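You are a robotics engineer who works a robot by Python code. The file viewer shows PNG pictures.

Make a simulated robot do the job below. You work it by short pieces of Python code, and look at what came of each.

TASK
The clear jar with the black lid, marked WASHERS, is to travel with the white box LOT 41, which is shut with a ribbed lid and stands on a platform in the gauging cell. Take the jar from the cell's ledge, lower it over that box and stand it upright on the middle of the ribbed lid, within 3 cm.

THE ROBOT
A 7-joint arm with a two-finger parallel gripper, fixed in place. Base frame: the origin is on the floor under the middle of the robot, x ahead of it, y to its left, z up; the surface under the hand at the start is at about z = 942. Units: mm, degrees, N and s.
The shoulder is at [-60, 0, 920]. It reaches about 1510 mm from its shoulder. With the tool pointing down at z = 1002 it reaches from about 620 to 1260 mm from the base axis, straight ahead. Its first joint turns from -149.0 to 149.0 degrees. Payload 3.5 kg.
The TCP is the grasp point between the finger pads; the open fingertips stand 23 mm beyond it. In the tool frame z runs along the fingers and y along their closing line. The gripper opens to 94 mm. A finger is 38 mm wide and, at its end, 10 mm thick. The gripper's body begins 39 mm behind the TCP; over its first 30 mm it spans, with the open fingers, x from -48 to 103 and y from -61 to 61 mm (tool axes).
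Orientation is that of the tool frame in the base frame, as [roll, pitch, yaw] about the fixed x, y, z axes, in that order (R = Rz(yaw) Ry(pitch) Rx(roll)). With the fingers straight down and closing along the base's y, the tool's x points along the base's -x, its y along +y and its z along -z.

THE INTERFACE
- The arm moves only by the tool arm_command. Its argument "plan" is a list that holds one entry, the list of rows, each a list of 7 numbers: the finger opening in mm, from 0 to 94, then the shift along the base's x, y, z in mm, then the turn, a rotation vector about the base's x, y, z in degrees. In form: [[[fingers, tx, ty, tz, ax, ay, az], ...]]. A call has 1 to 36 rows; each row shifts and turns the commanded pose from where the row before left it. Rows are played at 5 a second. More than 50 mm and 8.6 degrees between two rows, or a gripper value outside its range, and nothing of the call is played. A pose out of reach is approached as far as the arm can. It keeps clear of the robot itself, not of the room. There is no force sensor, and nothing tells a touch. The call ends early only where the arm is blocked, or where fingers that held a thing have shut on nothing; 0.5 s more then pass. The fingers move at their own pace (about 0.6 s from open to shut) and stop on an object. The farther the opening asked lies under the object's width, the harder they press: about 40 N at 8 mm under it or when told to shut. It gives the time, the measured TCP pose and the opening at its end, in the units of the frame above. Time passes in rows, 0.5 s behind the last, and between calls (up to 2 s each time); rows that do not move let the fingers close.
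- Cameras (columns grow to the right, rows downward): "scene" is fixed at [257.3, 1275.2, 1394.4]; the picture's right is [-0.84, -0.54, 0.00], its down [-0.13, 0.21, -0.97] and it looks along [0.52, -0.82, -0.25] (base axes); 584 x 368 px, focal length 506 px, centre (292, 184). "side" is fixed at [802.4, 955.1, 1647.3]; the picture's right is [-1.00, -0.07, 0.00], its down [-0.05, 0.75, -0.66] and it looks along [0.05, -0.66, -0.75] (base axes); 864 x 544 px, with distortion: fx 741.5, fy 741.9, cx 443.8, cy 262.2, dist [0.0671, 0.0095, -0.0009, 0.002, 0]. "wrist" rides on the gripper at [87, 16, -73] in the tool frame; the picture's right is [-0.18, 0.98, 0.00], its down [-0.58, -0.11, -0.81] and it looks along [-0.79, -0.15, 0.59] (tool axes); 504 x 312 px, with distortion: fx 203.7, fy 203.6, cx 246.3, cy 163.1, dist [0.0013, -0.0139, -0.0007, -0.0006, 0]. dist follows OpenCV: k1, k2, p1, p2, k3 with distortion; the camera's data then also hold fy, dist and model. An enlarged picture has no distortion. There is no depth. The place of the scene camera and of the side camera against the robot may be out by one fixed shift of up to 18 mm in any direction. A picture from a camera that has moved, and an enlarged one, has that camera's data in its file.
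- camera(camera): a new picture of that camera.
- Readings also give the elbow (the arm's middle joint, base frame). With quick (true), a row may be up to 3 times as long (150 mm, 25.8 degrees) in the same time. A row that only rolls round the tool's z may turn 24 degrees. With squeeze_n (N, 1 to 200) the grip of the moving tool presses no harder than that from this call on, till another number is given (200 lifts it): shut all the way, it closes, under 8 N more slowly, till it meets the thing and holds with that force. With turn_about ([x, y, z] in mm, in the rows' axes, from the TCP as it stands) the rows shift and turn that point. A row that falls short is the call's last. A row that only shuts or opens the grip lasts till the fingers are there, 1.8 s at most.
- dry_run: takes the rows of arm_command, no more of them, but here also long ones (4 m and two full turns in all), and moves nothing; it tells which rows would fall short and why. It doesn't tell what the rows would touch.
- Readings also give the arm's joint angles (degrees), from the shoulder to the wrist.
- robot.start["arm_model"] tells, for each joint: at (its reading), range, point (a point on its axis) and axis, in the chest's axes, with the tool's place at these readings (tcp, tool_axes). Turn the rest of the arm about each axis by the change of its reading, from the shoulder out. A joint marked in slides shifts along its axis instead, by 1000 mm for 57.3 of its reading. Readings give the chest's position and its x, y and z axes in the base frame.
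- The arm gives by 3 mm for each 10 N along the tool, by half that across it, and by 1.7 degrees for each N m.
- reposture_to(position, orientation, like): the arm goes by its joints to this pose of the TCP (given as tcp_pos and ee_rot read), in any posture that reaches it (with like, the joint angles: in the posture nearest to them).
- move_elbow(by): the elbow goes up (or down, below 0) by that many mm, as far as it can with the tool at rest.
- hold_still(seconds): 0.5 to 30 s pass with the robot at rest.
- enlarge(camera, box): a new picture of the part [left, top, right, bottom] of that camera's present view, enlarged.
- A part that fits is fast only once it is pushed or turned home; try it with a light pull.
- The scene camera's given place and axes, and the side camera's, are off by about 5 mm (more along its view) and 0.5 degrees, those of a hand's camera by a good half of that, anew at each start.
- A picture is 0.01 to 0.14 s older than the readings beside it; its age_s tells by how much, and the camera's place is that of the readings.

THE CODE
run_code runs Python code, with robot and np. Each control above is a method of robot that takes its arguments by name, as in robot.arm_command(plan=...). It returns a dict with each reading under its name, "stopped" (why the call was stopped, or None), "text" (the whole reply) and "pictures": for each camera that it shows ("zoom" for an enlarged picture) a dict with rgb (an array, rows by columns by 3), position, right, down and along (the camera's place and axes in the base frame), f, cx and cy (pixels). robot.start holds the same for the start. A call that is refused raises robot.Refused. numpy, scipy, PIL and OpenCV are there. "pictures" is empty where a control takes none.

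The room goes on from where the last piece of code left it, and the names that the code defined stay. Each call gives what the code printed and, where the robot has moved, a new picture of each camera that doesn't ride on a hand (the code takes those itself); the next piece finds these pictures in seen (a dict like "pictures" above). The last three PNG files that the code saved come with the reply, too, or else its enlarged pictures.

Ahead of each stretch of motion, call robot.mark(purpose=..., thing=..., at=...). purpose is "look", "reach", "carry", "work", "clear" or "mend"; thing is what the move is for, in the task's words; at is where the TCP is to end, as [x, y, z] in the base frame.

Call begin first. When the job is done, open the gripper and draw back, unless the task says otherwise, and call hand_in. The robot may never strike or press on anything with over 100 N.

Request:
begin()

```text
The code runs in /workdir/runs/start0.
time: 0.0
tcp_pos: [1023.6, 396.0, 1178.2]
ee_rot: [180.0, 0.0, -180.0]
opening: 94.1
joint angles: [-20.0, 110.5, 19.4, 20.2, 0.0, -110.5, 20.0]
elbow: [937.7, 362.0, 1315.0]
chest position: [-60.3, 1.7, 918.7]
chest axes: [[1.0, 0.0002, 0.0], [-0.0002, 1.0, -0.0009], [0.0, 0.0009, 1.0]]
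at 0 s; pictures: scene, side
```

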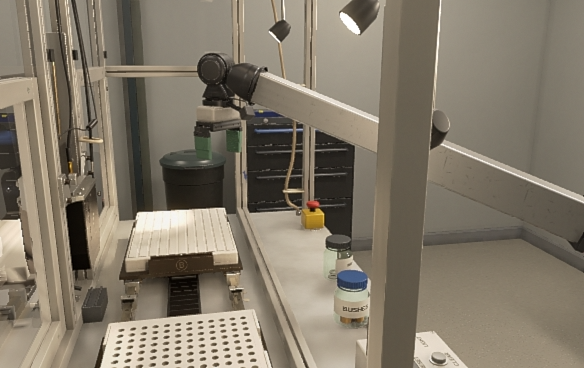

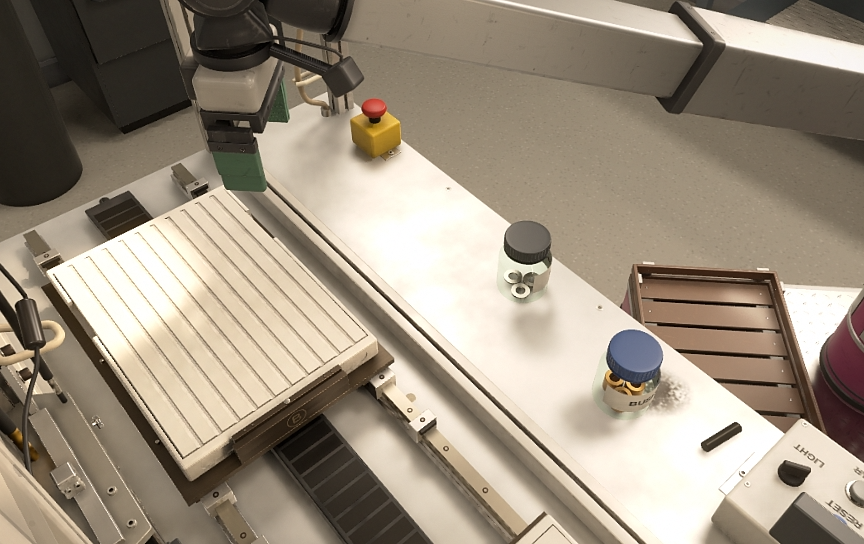

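```python
from PIL import Image
import cv2
print(robot.start.keys())
print(robot.start['arm_model'])
print(robot.start['text'])
for k,v in robot.start['pictures'].items():
    print(k,{a:b for a,b in v.items() if a!='rgb'})
w=robot.camera(camera='wrist')
print(w['text'])
p=w['pictures']['wrist']
print({a:b for a,b in p.items() if a!='rgb'})
Image.fromarray(p['rgb']).resize((1512,936),Image.LANCZOS).save('w0.png')
s=robot.camera(camera='scene')['pictures']['scene']
Image.fromarray(s['rgb']).resize((1752,1104),Image.LANCZOS).save('sc0.png')
s=robot.camera(camera='side')['pictures']['side']
Image.fromarray(s['rgb']).resize((1728,1088),Image.LANCZOS).save('si0.png')
```

```text
dict_keys(['stopped', 'text', 'time', 'tcp_pos', 'ee_rot', 'opening', 'joint angles', 'elbow', 'chest position', 'chest axes', 'pictures', 'arm_model'])
{'at': [-19.99, 110.52, 19.44, 20.17, 0.02, -110.48, 20.04], 'range': [[-147.0, 147.0], [38.0, 138.0], [0.0, 23.0], [0.0, 23.0], [-164.0, 164.0], [-115.0, 115.0], [-172.0, 172.0]], 'point': [[0.0, -0.7, -129.1], [0.0, -0.8, 0.9], [668.2, 242.1, 267.2], [995.7, 361.1, 397.7], [995.7, 361.1, 397.7], [1083.7, 393.1, 432.7], [1083.7, 393.2, 367.7]], 'axis': [[0.0, 0.0009, -1.0], [0.3419, -0.9397, -0.0008], [0.8801, 0.3199, 0.3507], [0.8801, 0.3199, 0.3507], [0.8801, 0.3199, 0.3507], [0.342, -0.9397, -0.0011], [0.0004, 0.0013, -1.0]], 'slides': [False, False, True, True, False, False, False], 'tcp': [1083.8, 393.4, 260.7], 'tool_axes': [[-1.0, 0.0007, -0.0004], [0.0007, 1.0, 0.0013], [0.0004, 0.0013, -1.0]]}
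time: 0.0
tcp_pos: [1023.6, 396.0, 1178.2]
ee_rot: [180.0, 0.0, -180.0]
opening: 94.1
joint angles: [-20.0, 110.5, 19.4, 20.2, 0.0, -110.5, 20.0]
elbow: [937.7, 362.0, 1315.0]
chest position: [-60.3, 1.7, 918.7]
chest axes: [[1.0, 0.0002, 0.0], [-0.0002, 1.0, -0.0009], [0.0, 0.0009, 1.0]]
scene {'position': array([ 257.3, 1275.2, 1394.4]), 'right': array([-0.8447, -0.5353,  0.    ]), 'down': array([-0.1334,  0.2105, -0.9685]), 'along': array([ 0.5184, -0.818 , -0.2492]), 'f': 505.5, 'cx': 292.0, 'cy': 184.0, 'age_s': 0.103}
wrist {'position': array([ 934.6,  411.8, 1250.6]), 'right': array([1.846e-01, 9.828e-01, 5.000e-04]), 'down': array([ 0.5806, -0.1095,  0.8068]), 'along': array([ 0.793 , -0.1487, -0.5908]), 'f': 203.7, 'cx': 246.3, 'cy': 163.1, 'fy': 203.6, 'dist': array([ 0.0013, -0.0139, -0.0007, -0.0006,  0.    ]), 'model': 'radial', 'age_s': 0.074}
side {'position': array([ 802.4,  955.1, 1647.3]), 'right': array([-0.9975, -0.0709,  0.    ]), 'down': array([-0.0531,  0.7472, -0.6625]), 'along': array([ 0.0469, -0.6609, -0.749 ]), 'f': 741.5, 'cx': 443.8, 'cy': 262.2, 'fy': 741.9, 'dist': array([ 0.0671,  0.0095, -0.0009,  0.002 ,  0.    ]), 'model': 'radial', 'age_s': 0.1}
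taken
{'position': array([ 934.6,  411.8, 1250.6]), 'right': array([1.846e-01, 9.828e-01, 5.000e-04]), 'down': array([ 0.5806, -0.1095,  0.8068]), 'along': array([ 0.793 , -0.1487, -0.5908]), 'f': 203.7, 'cx': 246.3, 'cy': 163.1, 'fy': 203.6, 'dist': array([ 0.0013, -0.0139, -0.0007, -0.0006,  0.    ]), 'model': 'radial', 'age_s': 0.074}
at 0 s; pictures: w0.png, sc0.png, si0.png
```

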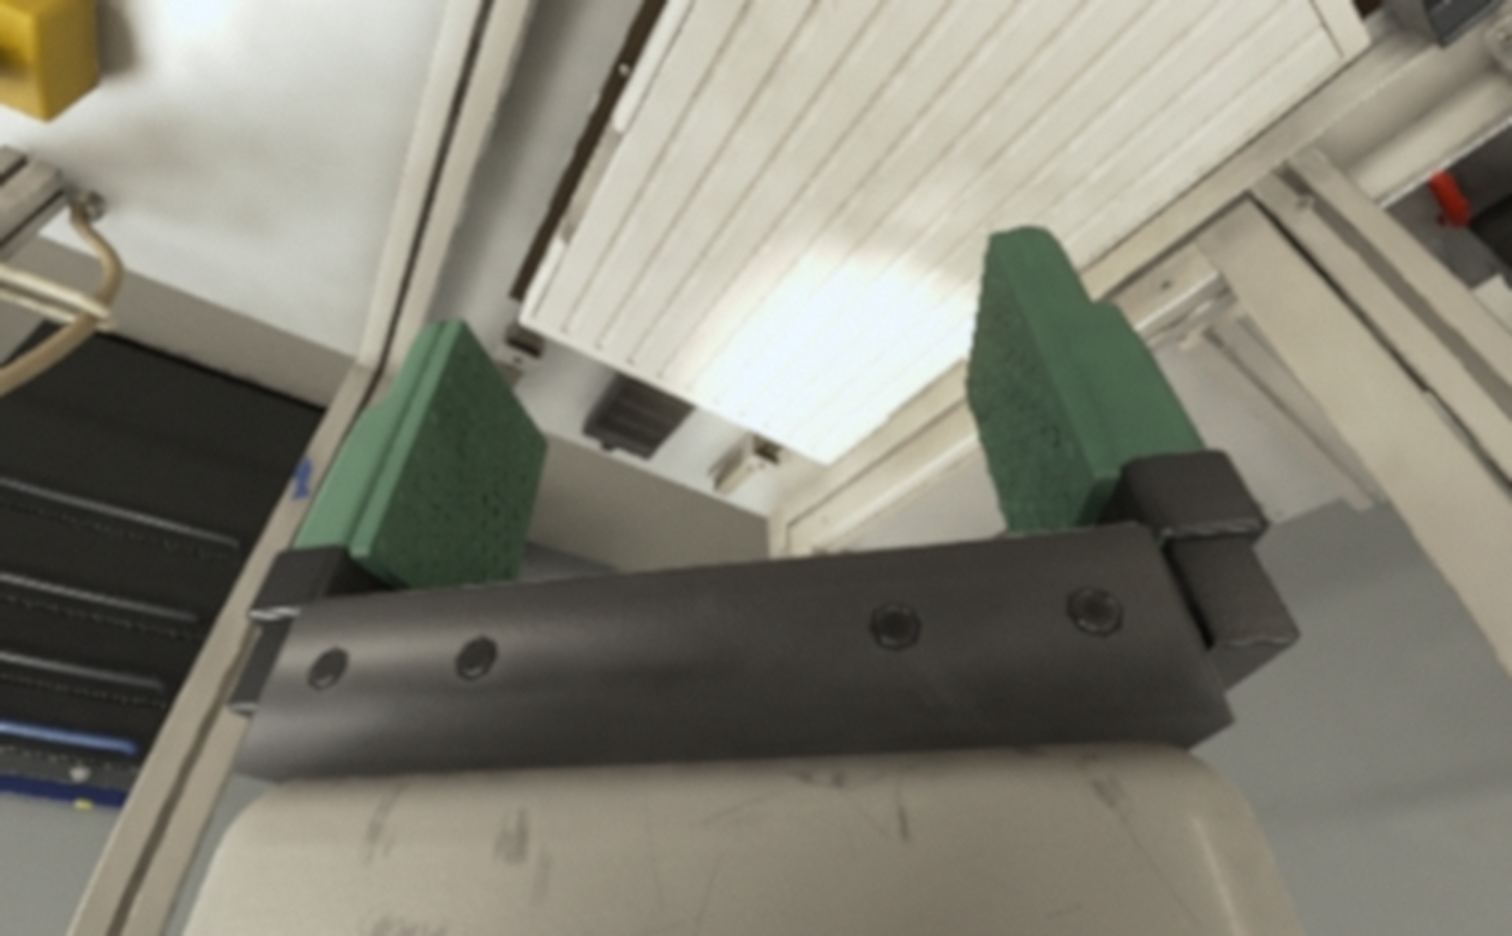

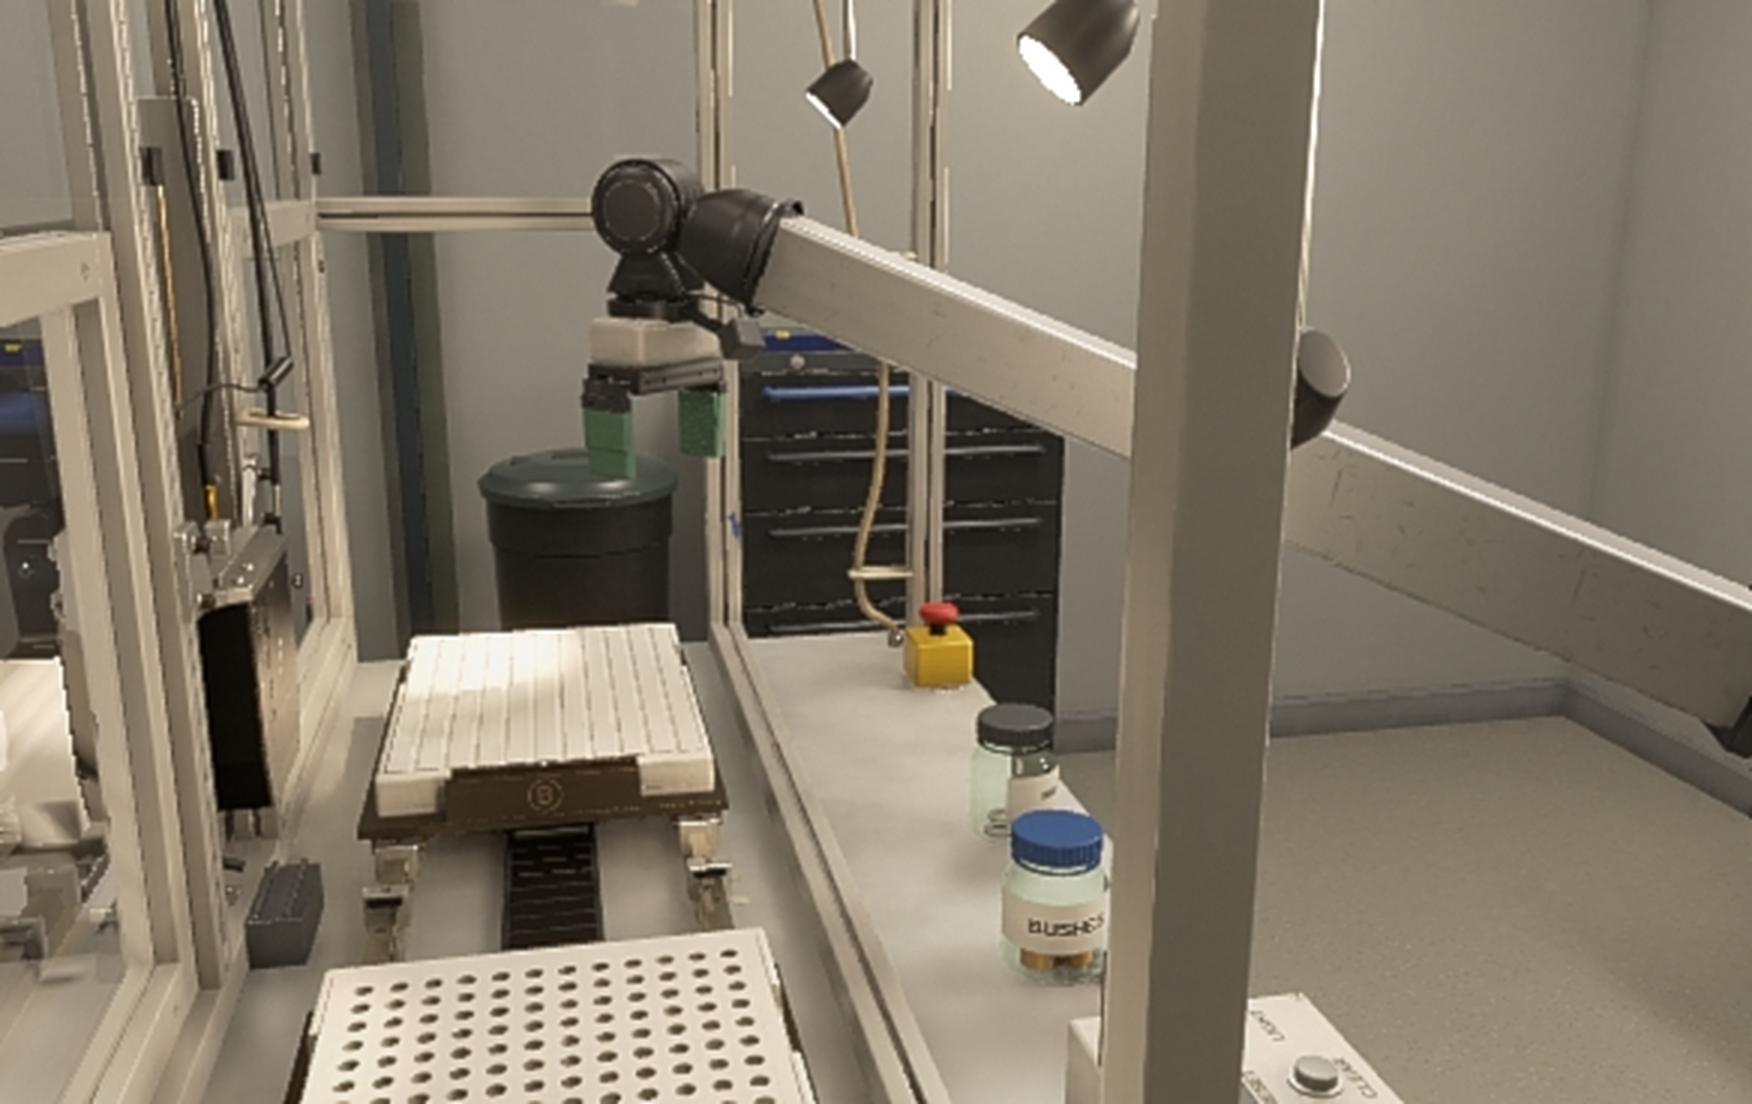

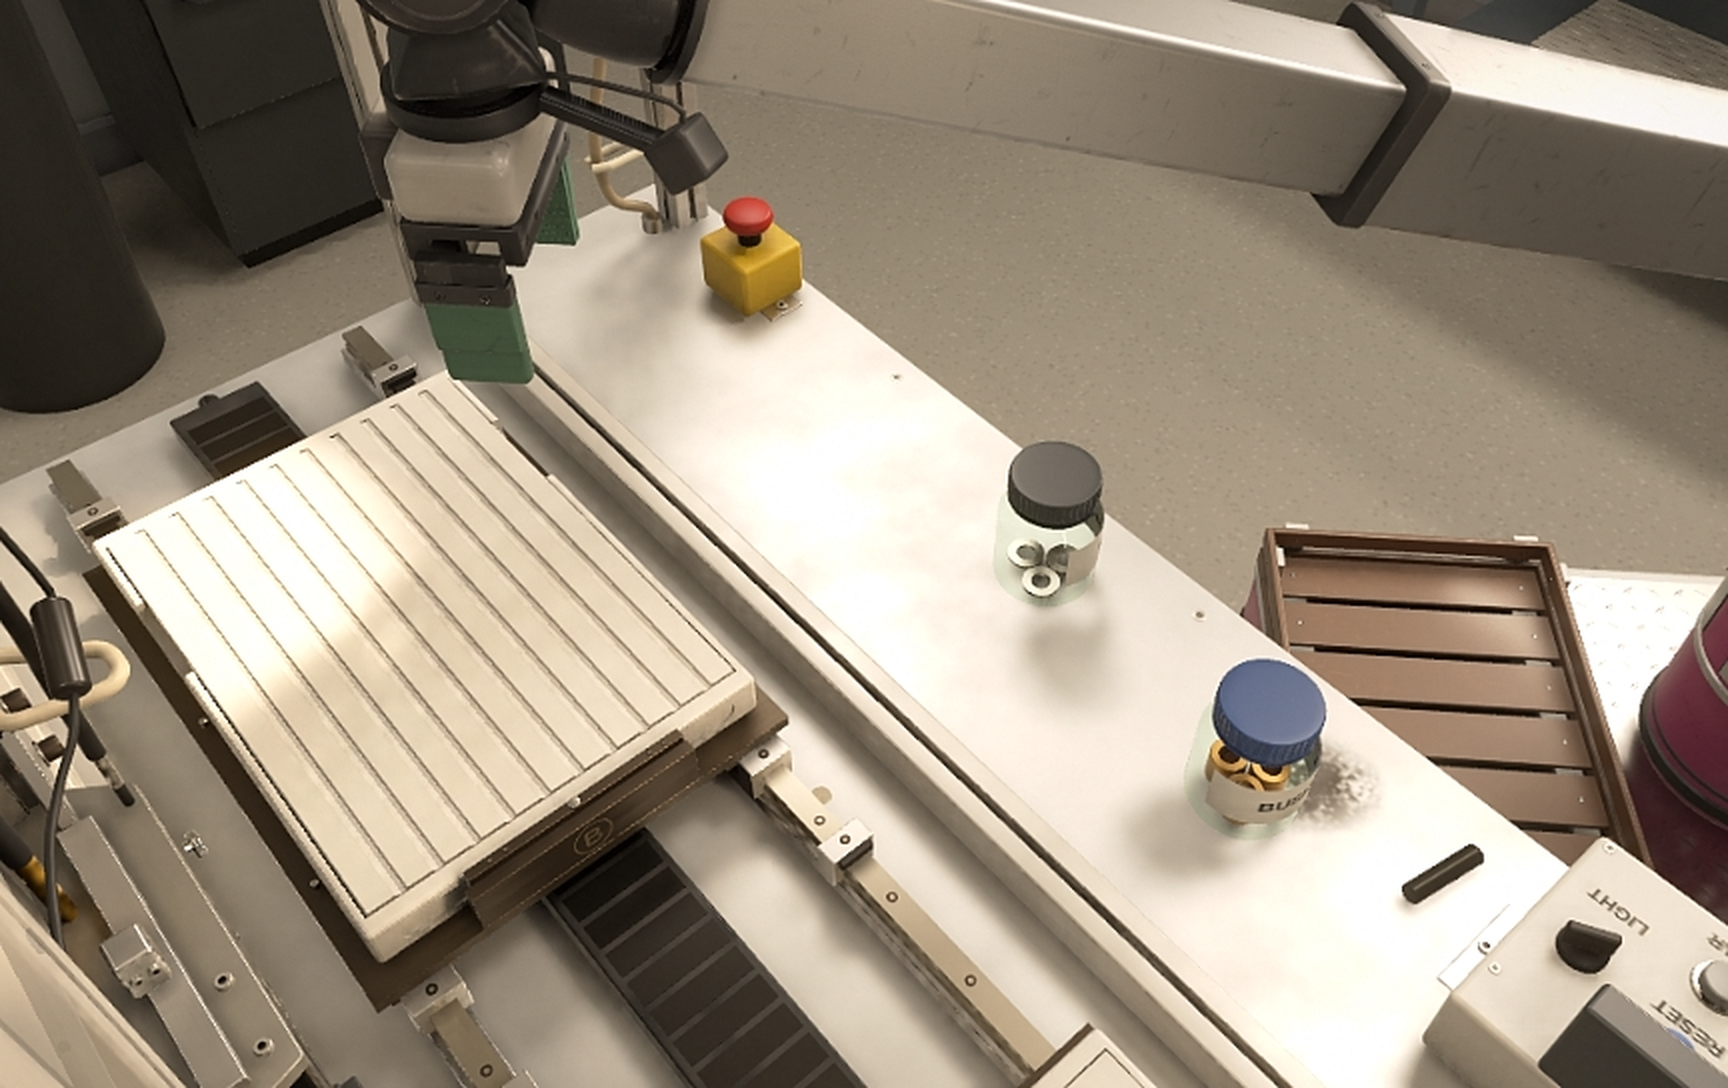

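```python
Z={}
def enl(name,cam,box):
    r=robot.enlarge(camera=cam,box=box)
    p=r['pictures']['zoom']; Z[name]=p
    print(name,p['rgb'].shape,{a:b for a,b in p.items() if a!='rgb'})
    Image.fromarray(p['rgb']).save(name+'.png')
    return p
enl('jar_side','side',[470,205,590,315])
enl('jar_scene','scene',[305,225,375,290])
enl('box_scene','scene',[110,195,250,290]);
```

```text
jar_side (544, 864, 3) {'position': array([ 802.4,  955.1, 1647.3]), 'right': array([-0.9975, -0.0709,  0.    ]), 'down': array([-0.0531,  0.7472, -0.6625]), 'along': array([ 0.0469, -0.6609, -0.749 ]), 'f': 3671.1, 'cx': 6.6, 'cy': 282.7, 'age_s': 0.1}
jar_scene (368, 584, 3) {'position': array([ 257.3, 1275.2, 1394.4]), 'right': array([-0.8447, -0.5353,  0.    ]), 'down': array([-0.1334,  0.2105, -0.9685]), 'along': array([ 0.5184, -0.818 , -0.2492]), 'f': 2862.1, 'cx': 20.2, 'cy': -232.1, 'age_s': 0.103}
box_scene (368, 584, 3) {'position': array([ 257.3, 1275.2, 1394.4]), 'right': array([-0.8447, -0.5353,  0.    ]), 'down': array([-0.1334,  0.2105, -0.9685]), 'along': array([ 0.5184, -0.818 , -0.2492]), 'f': 1958.3, 'cx': 725.9, 'cy': -42.6, 'age_s': 0.103}
at 0 s; pictures: jar_side.png, jar_scene.png, box_scene.png
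```

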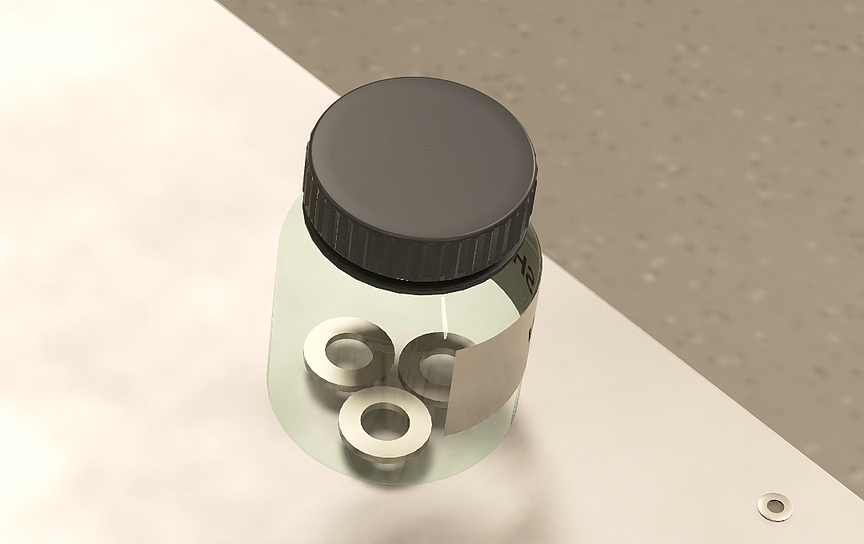

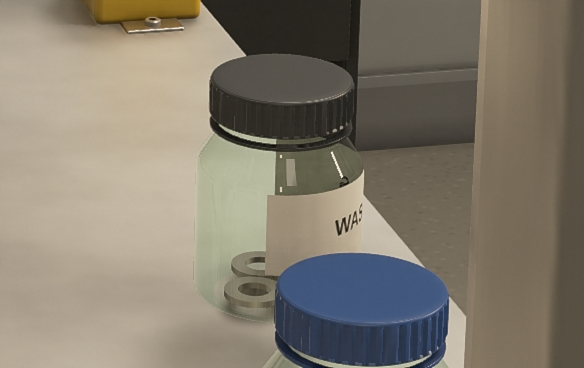

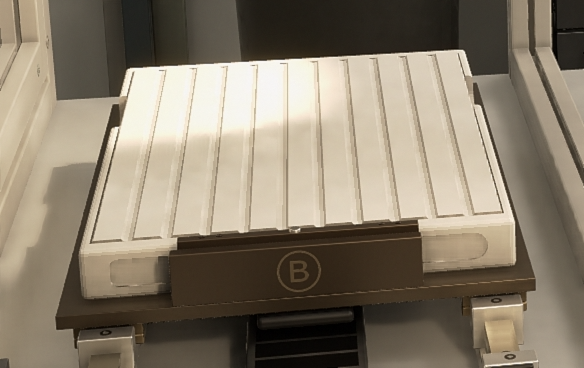

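```python
def ray(p,u,v):
    if 'dist' in p:
        K=np.array([[p['f'],0,p['cx']],[0,p.get('fy',p['f']),p['cy']],[0,0,1]])
        x,y=cv2.undistortPoints(np.array([[[u,v]]],float),K,np.array(p['dist'],float))[0,0]
    else:
        x=(u-p['cx'])/p['f']; y=(v-p['cy'])/p['f']
    d=x*np.array(p['right'])+y*np.array(p['down'])+np.array(p['along'])
    return np.array(p['position'],float),d/np.linalg.norm(d)
def proj(p,X):
    d=np.array(X,float)-p['position']
    c=np.array([d@p['right'],d@p['down'],d@p['along']])
    if 'dist' in p:
        K=np.array([[p['f'],0,p['cx']],[0,p.get('fy',p['f']),p['cy']],[0,0,1]])
        return cv2.projectPoints(c[None,None],np.zeros(3),np.zeros(3),K,np.array(p['dist'],float))[0][0,0]
    return np.array([p['cx']+p['f']*c[0]/c[2],p['cy']+p['f']*c[1]/c[2]])
def tri(*rays):
    A=np.zeros((3,3));b=np.zeros(3)
    for o,d in rays:
        M=np.eye(3)-np.outer(d,d);A+=M;b+=M@o
    X=np.linalg.solve(A,b)
    return X,[float(np.linalg.norm(np.cross(X-o,d))) for o,d in rays]
def onz(r,z):
    o,d=r; return o+d*(z-o[2])/d[2]
np.set_printoptions(precision=1,suppress=True)
print(tri(ray(Z['jar_side'],423,157),ray(Z['jar_scene'],281.5,78.5)))
enl('box_side','side',[20,170,420,510])
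enl('fing_side','side',[180,70,330,200])
enl('fing_scene','scene',[180,105,260,170]);
```

```text
(array([741.7, 324.1, 992. ]), [3.9323766648433978, 3.9323766648434733])
box_side (544, 864, 3) {'position': array([ 802.4,  955.1, 1647.3]), 'right': array([-1. , -0.1,  0. ]), 'down': array([-0.1,  0.7, -0.7]), 'along': array([ 0. , -0.7, -0.7]), 'f': 1193.0, 'cx': 717.1, 'cy': 148.0, 'age_s': 0.1}
fing_side (544, 864, 3) {'position': array([ 802.4,  955.1, 1647.3]), 'right': array([-1. , -0.1,  0. ]), 'down': array([-0.1,  0.7, -0.7]), 'along': array([ 0. , -0.7, -0.7]), 'f': 3120.2, 'cx': 1221.3, 'cy': 803.0, 'age_s': 0.1}
fing_scene (368, 584, 3) {'position': array([ 257.3, 1275.2, 1394.4]), 'right': array([-0.8, -0.5,  0. ]), 'down': array([-0.1,  0.2, -1. ]), 'along': array([ 0.5, -0.8, -0.2]), 'f': 2862.1, 'cx': 699.6, 'cy': 447.3, 'age_s': 0.103}
at 0 s; pictures: box_side.png, fing_side.png, fing_scene.png
```

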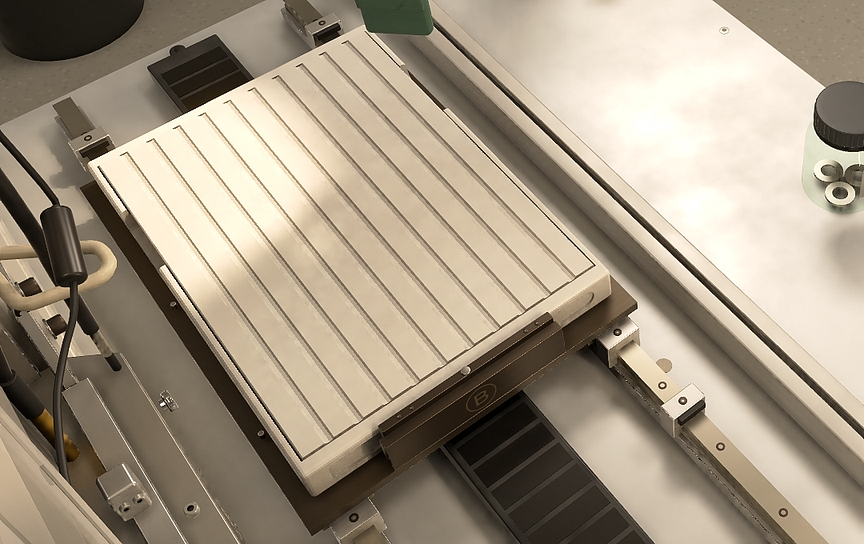

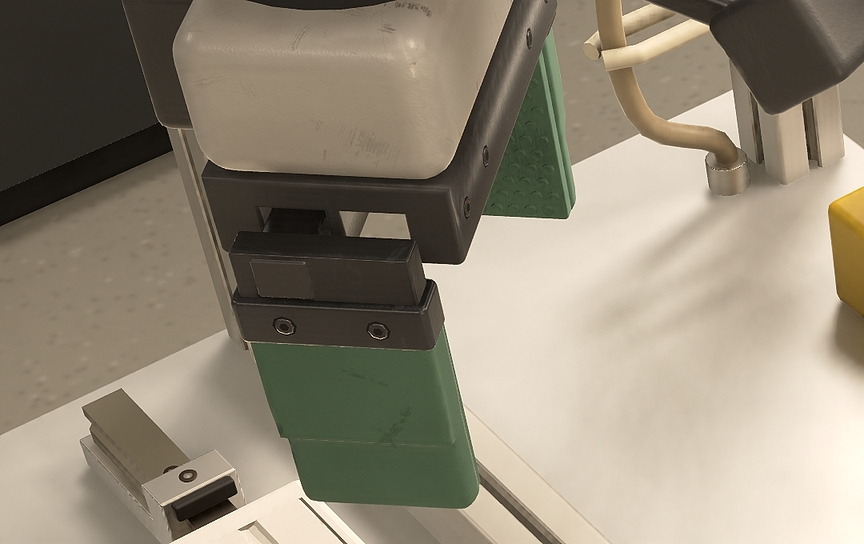

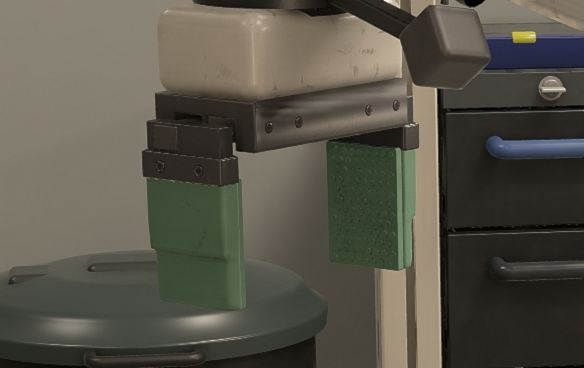

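```python
W0=p0=w['pictures']['wrist']
T=np.array(robot.start['tcp_pos'])
pts={'near outer +x':T+[19,57,-23],'near outer -x':T+[-19,57,-23],'near inner -x':T+[-19,47,-23],'far inner +x':T+[19,-47,-23],'far inner -x':T+[-19,-47,-23],'far outer -x':T+[-19,-57,-23],'near inner +x':T+[19,47,-23]}
for k,X in pts.items():
    print(k,proj(Z['fing_side'],X),proj(Z['fing_scene'],X),proj(W0,X)*3+1)
# screws
print('screw1',tri(ray(Z['fing_side'],285,327),ray(Z['fing_scene'],160.5,166.5)))
print('screw2',tri(ray(Z['fing_side'],378,330.5),ray(Z['fing_scene'],199,171.5)))
wr=lambda u,v: ray(W0,(u-1)/3,(v-1)/3)
print('s3',tri(ray(Z['fing_side'],467,207),ray(Z['fing_scene'],269,127.5)),tri(ray(Z['fing_side'],467,207),ray(Z['fing_scene'],269,127.5),wr(1096,611)))
print('far inner -x',tri(ray(Z['fing_side'],568,219),ray(Z['fing_scene'],398,270)))
for n,a,b,c in [('far left',(88,164),(127,69),(828,465)),('far right',(362,25),(465,50),(520,322)),('near right',(610,271),(514,221),None),('near left',(304,477),(81,253),(1368,42))]:
    rs=[ray(Z['box_side'],*a),ray(Z['box_scene'],*b)]
    print(n,tri(*rs),onz(rs[0],942),onz(rs[1],942))
    if c: print('   wrist',onz(wr(*c),942),tri(rs[0],wr(*c)))
```

```text
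near outer +x [326.9 531.6] [138.8 331.3] [1011.2  405.9]
near outer -x [491.3 539.8] [211.  342.2] [1047.6  254.7]
near inner -x [501.1 509.7] [228.1 337.7] [987.7 264. ]
far inner +x [435.2 244.8] [307.9 288.2] [570.9 460.4]
far inner -x [585.3 251.6] [377.8 297.6] [493.5 341.7]
far outer -x [593.4 226.6] [392.6 293.7] [447.5 349. ]
near inner +x [338.2 501.6] [156.2 326.9] [964.6 411.6]
screw1 (array([1034.5,  451.4, 1219.4]), [5.059339652896457, 5.059339652896327])
screw2 (array([1014.8,  450.9, 1219. ]), [4.890870508987484, 4.890870508987465])
s3 (array([ 998.4,  427.5, 1234.5]), [4.769324088739613, 4.769324088739366]) (array([ 994.2,  432.2, 1232.9]), [6.274697272061491, 6.2381355047757765, 7.292099333291587])
far inner -x (array([1006.5,  339.4, 1162.6]), [4.96267406755562, 4.962674067555637])
far left (array([1303.1,  409.7,  980.7]), [6.113575723142545, 6.113575723142801]) [1334.9  384.2  942. ] [1400.4  320.6  942. ]
   wrist [1328.   410.6  942. ] (array([1311. ,  408.1,  963.4]), [6.86458849930591, 6.864588499305768])
far right (array([1144.7,  238.6,  974.5]), [7.196831357866683, 7.196831357866532]) [1164.3  212.4  942. ] [1215.2  145.4  942. ]
   wrist [1149.7  232.7  942. ] (array([1147.9,  236.7,  957.9]), [7.942700974997477, 7.942700974997486])
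near right (array([907.4, 477.6, 977.4]), [4.302357668133688, 4.302357668133597]) [915.4 456.7 942. ] [962.7 403.  942. ]
near left (array([1069.8,  643.1,  981.3]), [4.977806249765026, 4.977806249765313]) [1088.3  629.4  942. ] [1145.7  577.3  942. ]
   wrist [1074.8  664.6  942. ] (array([1069.6,  643.7,  969.8]), [6.827456518686949, 6.827456518686959])
at 0 s; pictures: none, as the robot has not moved
```

```python
np.set_printoptions(precision=2,suppress=True)
def enl(name,cam,box,save=True):
    r=robot.enlarge(camera=cam,box=box)
    p=r['pictures']['zoom']; Z[name]=p
    if save: Image.fromarray(p['rgb']).save(name+'.png')
    return p
enl('a_side','side',[220,330,450,470])
enl('a_scene','scene',[160,240,260,310])
enl('rail_scene','scene',[200,150,380,368]);
```

```text
at 0 s; pictures: a_side.png, a_scene.png, rail_scene.png
```

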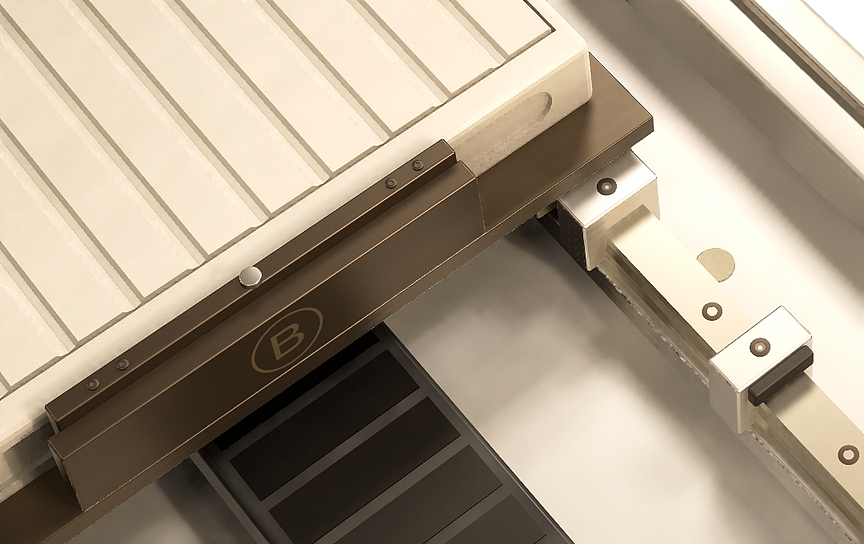

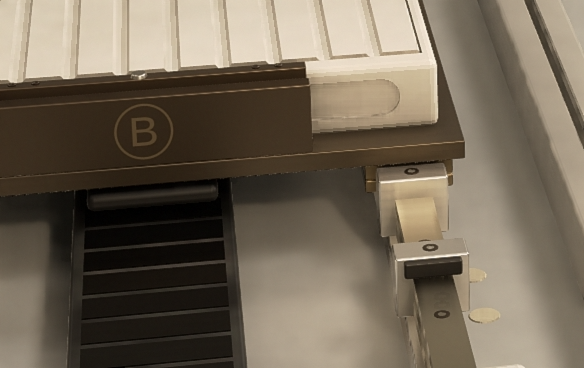

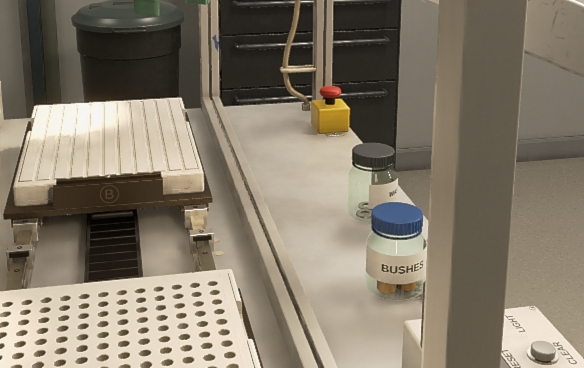

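```python
enl('b_side','side',[300,80,470,200])
enl('b_scene','scene',[275,185,360,240])
enl('c_side','side',[560,290,760,460]);
```

```text
at 0 s; pictures: b_side.png, b_scene.png, c_side.png
```

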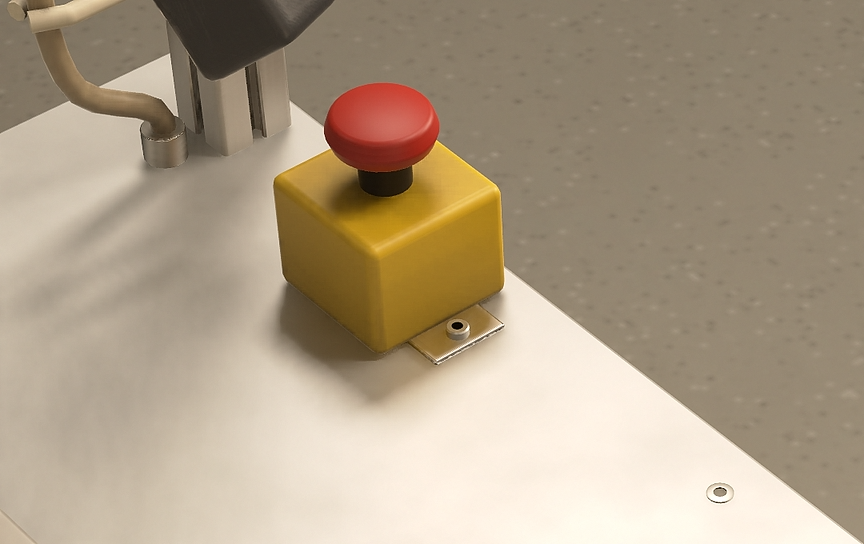

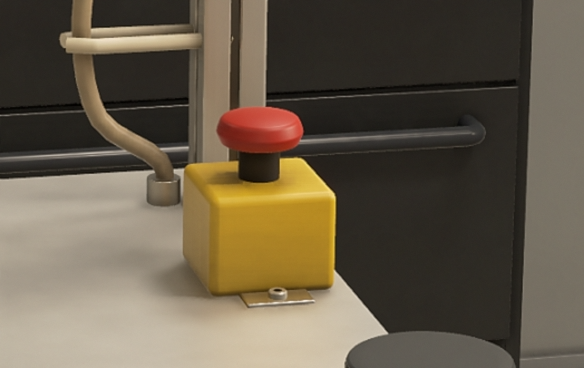

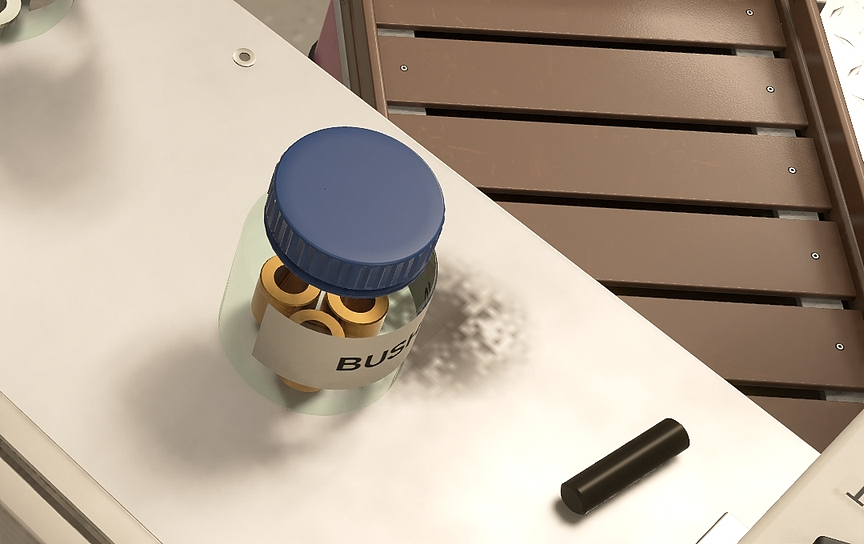

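```python
from scipy.optimize import least_squares
from scipy.spatial.transform import Rotation as Ro
Z['w0']=W0
def camname(n): return 'side' if 'side' in n else 'scene' if 'scene' in n else 'wrist'
POSE={0:(np.array(robot.start['tcp_pos'],float),Ro.from_euler('xyz',robot.start['ee_rot'],degrees=True).as_matrix())}
def corr(n,c):
    p=dict(Z[n]); k=camname(n); i={'side':3,'scene':9,'wrist':15}[k]
    A=np.array([p['right'],p['down'],p['along']]).T
    p['position']=p['position']+A@c[i:i+3]+(c[:3] if k!='wrist' else 0)
    A=A@Ro.from_rotvec(np.radians(c[i+3:i+6])).as_matrix()
    p['right'],p['down'],p['along']=A.T
    return p
w3=lambda u,v:((u-1)/3,(v-1)/3)
# world tie points: name -> [(pic,u,v,sigma px)]
WP={'jar':[('jar_side',423,157,2),('jar_scene',281.5,78.5,2)],
 'blue':[('c_side',359,195,2),('jar_scene',362,288,2)],
 'B':[('a_side',287,340,1.5),('a_scene',143.5,131.5,1.5)],
 'pin':[('a_side',249.5,275,1.5),('a_scene',139,74.5,2)],
 'sc1':[('a_side',606,186,1.5),('a_scene',411.5,171,1.5)],
 'sc2':[('a_side',760,347,1.5),('a_scene',430,247,1.5)],
 'sc3':[('a_side',848,454,1.5),('a_scene',442,314,1.5)],
 'plat':[('a_side',653,119,2),('a_scene',465,141,2)],
 'es':[('b_side',457,325.5,1.5),('b_scene',277.5,291,1.5)],
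 'es2':[('b_side',437,362,2),('b_scene',247,305,2)],
 'es3':[('b_side',504,324,2),('b_scene',314,300.5,2)],
 'gland':[('b_side',164,143,4),('b_scene',163.5,190,4),('w0',*w3(88,205),1.5)],
 'FL':[('box_side',88,164,2),('box_scene',127,69,2),('w0',*w3(828,465),1)],
 'FR':[('box_side',362,25,2),('box_scene',465,50,2),('w0',*w3(520,322),1)],
 'NR':[('box_side',610,271,2),('box_scene',514,221,3)],
 'NL':[('box_side',304,477,2),('box_scene',81,253,3),('w0',*w3(1368,42),1.5)],
}
# tool points: name -> (prior or None, sigma, [(pose,pic,u,v,sig)])
TP={'fi+':([19,-47,23],1,[(0,'fing_side',568,219,3),(0,'fing_scene',398,270,2),(0,'w0',*w3(465,321),1)]),
 'fi-':([-19,-47,23],1,[(0,'fing_scene',330,261,2),(0,'w0',*w3(546,438),1)]),
 'no+':([19,57,23],1.5,[(0,'fing_side',474,510,4),(0,'fing_scene',232,311,4)]),
 'no-':([-19,57,23],1.5,[(0,'fing_side',305,501,4),(0,'fing_scene',160,301,3)]),
 'ni+':([19,47,23],1,[(0,'fing_scene',246,307,2),(0,'w0',*w3(990,236),1)]),
 'ni-':([-19,47,23],1,[(0,'w0',*w3(967,385),2)]),
 'sa':([-10,60,-33],10,[(0,'fing_side',285,327,1.5),(0,'fing_scene',160.5,166.5,1.5)]),
 'sb':([10,60,-33],10,[(0,'fing_side',378,330.5,1.5),(0,'fing_scene',199,171.5,1.5)]),
 's1':([26,38,-48],10,[(0,'fing_side',467,207,1.5),(0,'fing_scene',269,127.5,1.5),(0,'w0',*w3(1096,611),.7)]),
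 's2':([26,20,-48],10,[(0,'fing_side',486,156,1.5),(0,'fing_scene',298.5,122,1.5),(0,'w0',*w3(896,626),.7)]),
 's3':([26,-20,-48],10,[(0,'fing_side',530,37,1.5),(0,'fing_scene',368.5,110,1.5),(0,'w0',*w3(476,657),.7)]),
 's4':([26,-38,-48],10,[(0,'fing_scene',396,105,1.5),(0,'w0',*w3(328,668),.7)]),
}
def BA(verbose=True):
    wn=list(WP);tn=list(TP)
    x0=np.concatenate([np.zeros(21)]+[tri(*[ray(Z[o[0]],o[1],o[2]) for o in WP[n]])[0] for n in wn]+[np.array(TP[n][0],float) for n in tn])
    sig=np.array([9,9,9, 3,3,6,.35,.35,.35, 3,3,6,.35,.35,.35, 2,2,3,.2,.2,.2])
    def res(x):
        c=x[:21];r=list(c/sig);cache={}
        def P(n):
            if n not in cache: cache[n]=corr(n,c)
            return cache[n]
        Xs=x[21:].reshape(-1,3)
        for n,X in zip(wn,Xs):
            for pic,u,v,s in WP[n]: r+=list((proj(P(pic),X)-[u,v])/s)
        for n,X in zip(tn,Xs[len(wn):]):
            r+=list((X-TP[n][0])/TP[n][1])
            for k,pic,u,v,s in TP[n][2]:
                r+=list((proj(P(pic),POSE[k][0]+POSE[k][1]@X)-[u,v])/s)
        d=dict(zip(wn+tn,Xs))
        zs=np.array([d[k][2] for k in('FL','FR','NR','NL')]); r+=list((zs-zs.mean())/1.0)
        r+=[(d['s1'][1]+d['s4'][1])/1,(d['s2'][1]+d['s3'][1])/1,(d['sa'][0]+d['sb'][0])/1]
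        return np.array(r)
    s=least_squares(res,x0)
    cov=np.linalg.inv(s.jac.T@s.jac);sd=np.sqrt(np.diag(cov))
    d=dict(zip(wn+tn,s.x[21:].reshape(-1,3)))
    if verbose:
        print('chi2',2*s.cost,len(s.fun)-len(x0),'max',np.abs(s.fun).max());print(s.x[:21].reshape(-1,3))
        for (n,X),e in zip(d.items(),sd[21:].reshape(-1,3)): print(n,X,e)
    return s.x[:21],d
C,D=BA()
print('box centre',np.mean([D[k] for k in('FL','FR','NR','NL')],0))
```

```text
chi2 25.52175881585736 85 max 1.7717846066919822
[[ 2.32  0.52 -8.89]
 [ 0.39 -0.77  2.92]
 [-0.03  0.31 -0.06]
 [-1.1   1.08 -1.6 ]
 [-0.06 -0.21 -0.36]
 [ 2.31  2.95  5.32]
 [-0.21  0.14  0.03]]
jar [741.96 331.37 986.33] [1.87 1.85 1.9 ]
blue [629.97 489.23 986.45] [2.46 1.99 1.95]
B [978.52 577.53 956.81] [1.13 1.69 1.74]
pin [987.58 569.4  976.18] [1.09 1.7  1.79]
sc1 [901.04 506.62 932.26] [1.26 1.55 1.88]
sc2 [851.   556.93 932.63] [1.47 1.74 1.88]
sc3 [824.22 583.62 923.85] [1.61 1.87 1.95]
plat [888.63 487.84 941.24] [1.34 1.67 1.99]
es [941.62  84.9  898.81] [1.75 3.75 2.78]
es2 [946.59 101.6  896.67] [1.8  3.8  2.89]
es3 [926.51  79.65 895.96] [1.83 3.98 2.94]
gland [1055.94   -5.59  899.49] [2.68 6.13 4.11]
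FL [1302.21  413.27  969.17] [2.87 1.83 1.95]
FR [1139.44  249.67  968.92] [2.05 2.4  1.98]
NR [907.04 481.85 969.14] [1.59 2.07 1.95]
NL [1070.39  644.77  969.15] [1.38 1.87 1.84]
fi+ [ 18.77 -47.52  22.8 ] [0.62 0.7  0.7 ]
fi- [-17.88 -47.82  23.42] [0.75 0.72 0.71]
no+ [19.31 56.98 22.95] [0.87 1.13 1.04]
no- [-18.97  56.79  23.04] [0.9  1.09 0.97]
ni+ [18.6  47.55 22.58] [0.62 0.6  0.7 ]
ni- [-18.54  47.51  23.33] [0.91 0.81 0.9 ]
sa [ -9.83  62.33 -32.41] [0.57 1.04 0.92]
sb [  9.79  61.8  -32.19] [0.55 1.05 0.92]
s1 [ 26.4   39.41 -48.08] [0.55 0.55 0.73]
s2 [ 26.36  21.63 -48.01] [0.57 0.46 0.73]
s3 [ 26.53 -21.65 -48.06] [0.66 0.55 0.76]
s4 [ 26.42 -39.42 -48.03] [1.24 1.07 0.83]
box centre [1104.77  447.39  969.1 ]
at 0 s; pictures: none, as the robot has not moved
```

```python
def overlay(n,circles,out,scale=2,pts=()):
    p=corr(n,C);im=cv2.resize(Z[n]['rgb'],None,fx=scale,fy=scale,interpolation=cv2.INTER_CUBIC)
    for (x,y,z,r) in circles:
        for a in np.linspace(0,2*np.pi,60,endpoint=False):
            u=(proj(p,[x+r*np.cos(a),y+r*np.sin(a),z])+.5)*scale-.5
            cv2.circle(im,(int(round(u[0])),int(round(u[1]))),1,(255,0,0),-1)
    for X in pts:
        u=(proj(p,X)+.5)*scale-.5
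        cv2.drawMarker(im,(int(round(u[0])),int(round(u[1]))),(0,0,255),cv2.MARKER_CROSS,16,1)
    Image.fromarray(im).save(out)
J=D['jar']
cs=[(J[0],J[1],J[2],28),(J[0],J[1],J[2]-16,28.5),(J[0],J[1],J[2]-36,33.5),(J[0],J[1],898,33.5)]
overlay('jar_side',cs,'o1.png');overlay('jar_scene',cs,'o2.png',3)
```

```text
at 0 s; pictures: o1.png, o2.png
```

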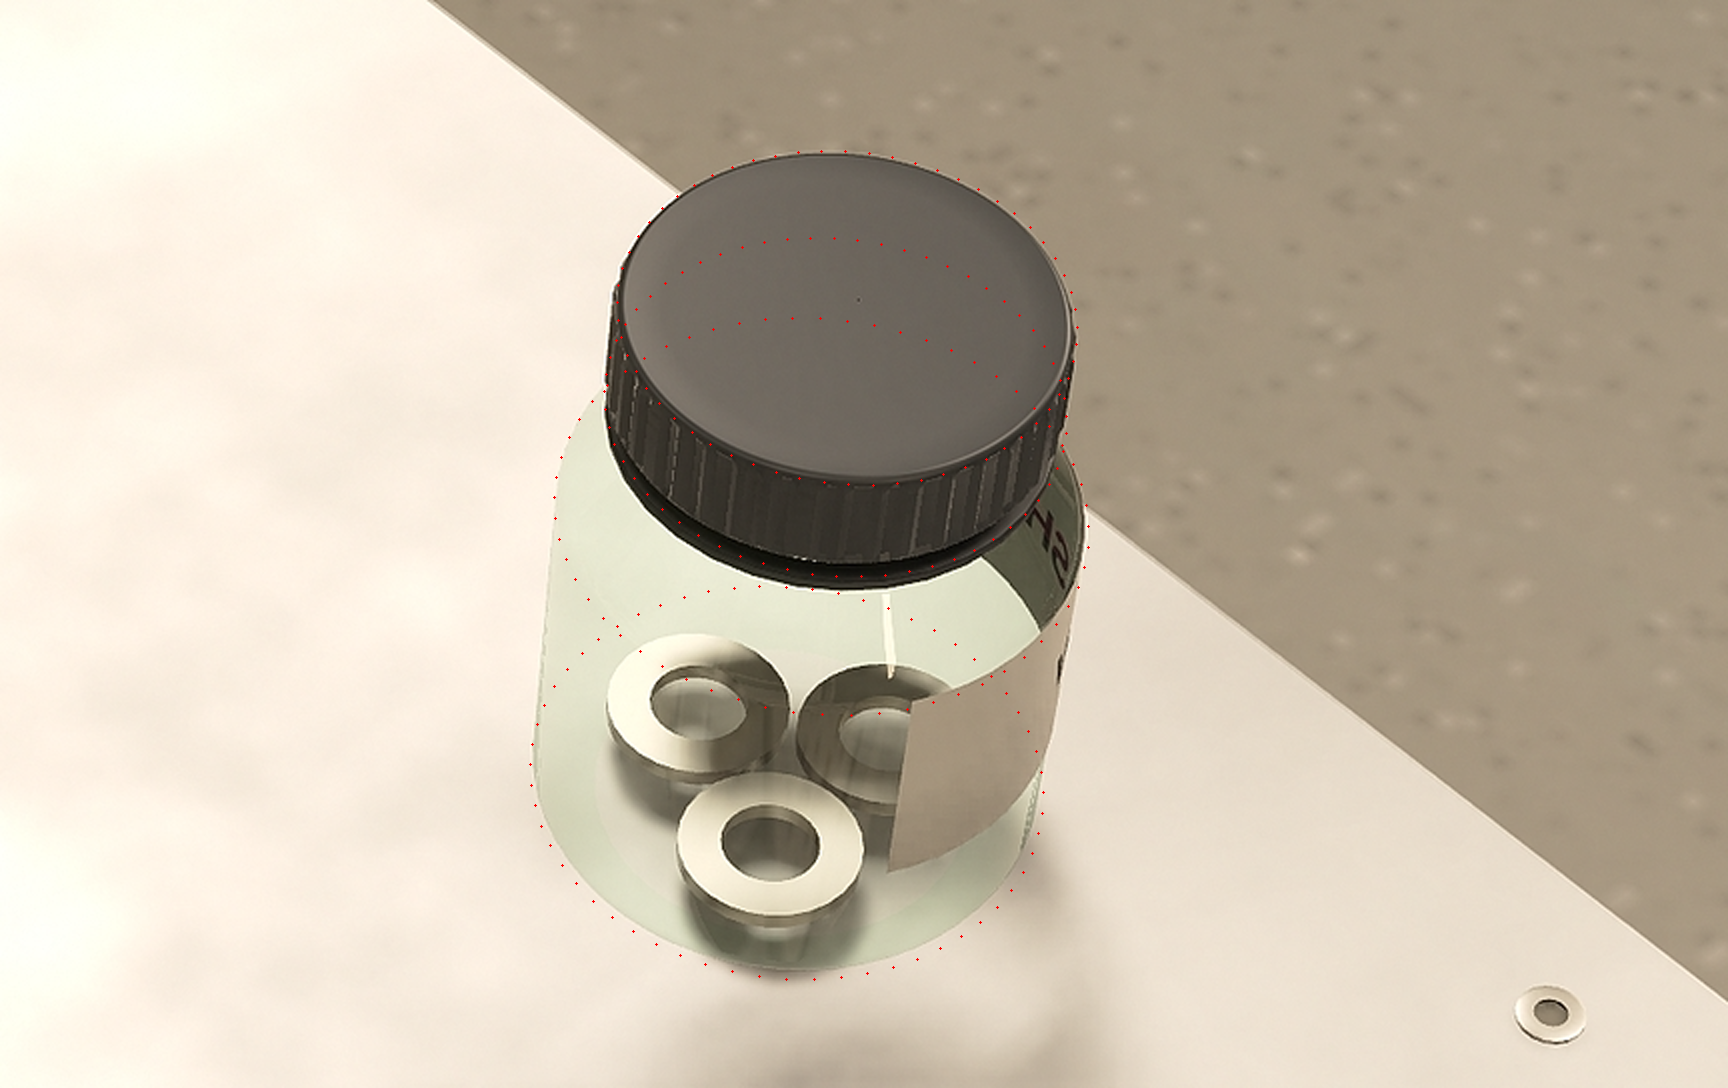

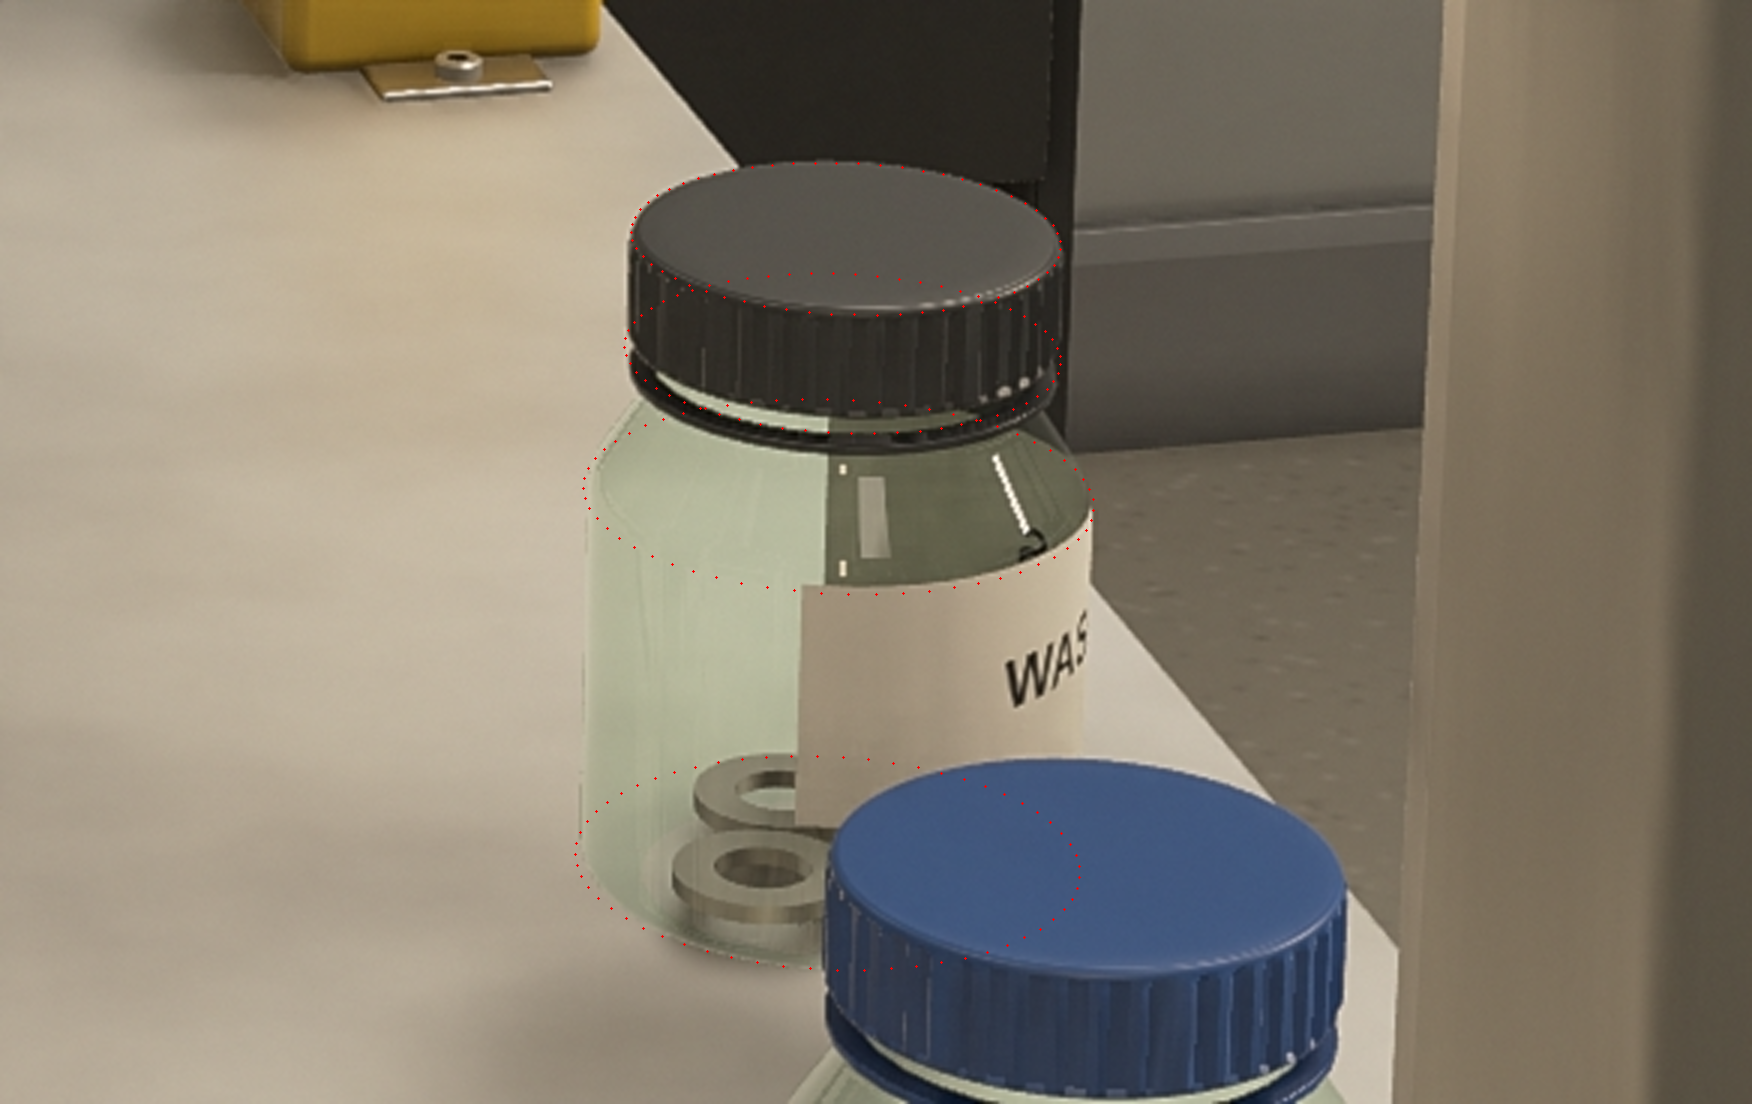

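```python
CMD=np.array(robot.start['tcp_pos'],float)
def bez(ctrl,n,fing):
    ctrl=np.array(ctrl,float);t=np.linspace(0,1,400)[:,None]
    from math import comb
    m=len(ctrl)-1
    P=sum(comb(m,i)*t**i*(1-t)**(m-i)*ctrl[i] for i in range(m+1))
    s=np.r_[0,np.cumsum(np.linalg.norm(np.diff(P,axis=0),axis=1))]
    u=np.linspace(0,1,n+1);u=(3*u**2-2*u**3)*s[-1]
    Q=np.array([np.interp(u,s,P[:,k]) for k in range(3)]).T
    return [[float(fing),*map(float,d),0,0,0] for d in np.diff(Q,axis=0)],Q
pre=np.array([742,331.4,1030])
rows,Q=bez([CMD,[880,363,1150],[742,331.4,1130],pre],13,94)
print(Q, np.linalg.norm(np.diff(Q,axis=0),axis=1).max())
dr=robot.dry_run(plan=[rows+[[94,0,0,-76,0,0,0],[60,0,0,130,0,0,0],[60,363,116,0,0,0,0],[60,0,0,-60,0,0,0]]]);print(dr['text'])
```

```text
[[1023.6   396.   1178.2 ]
 [1017.96  394.7  1177.1 ]
 [1002.25  391.1  1174.05]
 [ 978.31  385.6  1169.41]
 [ 948.    378.64 1163.38]
 [ 913.21  370.65 1155.9 ]
 [ 875.98  362.11 1146.57]
 [ 838.47  353.51 1134.68]
 [ 803.28  345.44 1119.17]
 [ 773.71  338.66 1099.08]
 [ 753.68  334.08 1075.14]
 [ 744.48  331.97 1052.09]
 [ 742.16  331.44 1035.89]
 [ 742.    331.4  1030.  ]] 40.273559933782174
every row is in reach
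at 0 s; pictures: scene, side
```

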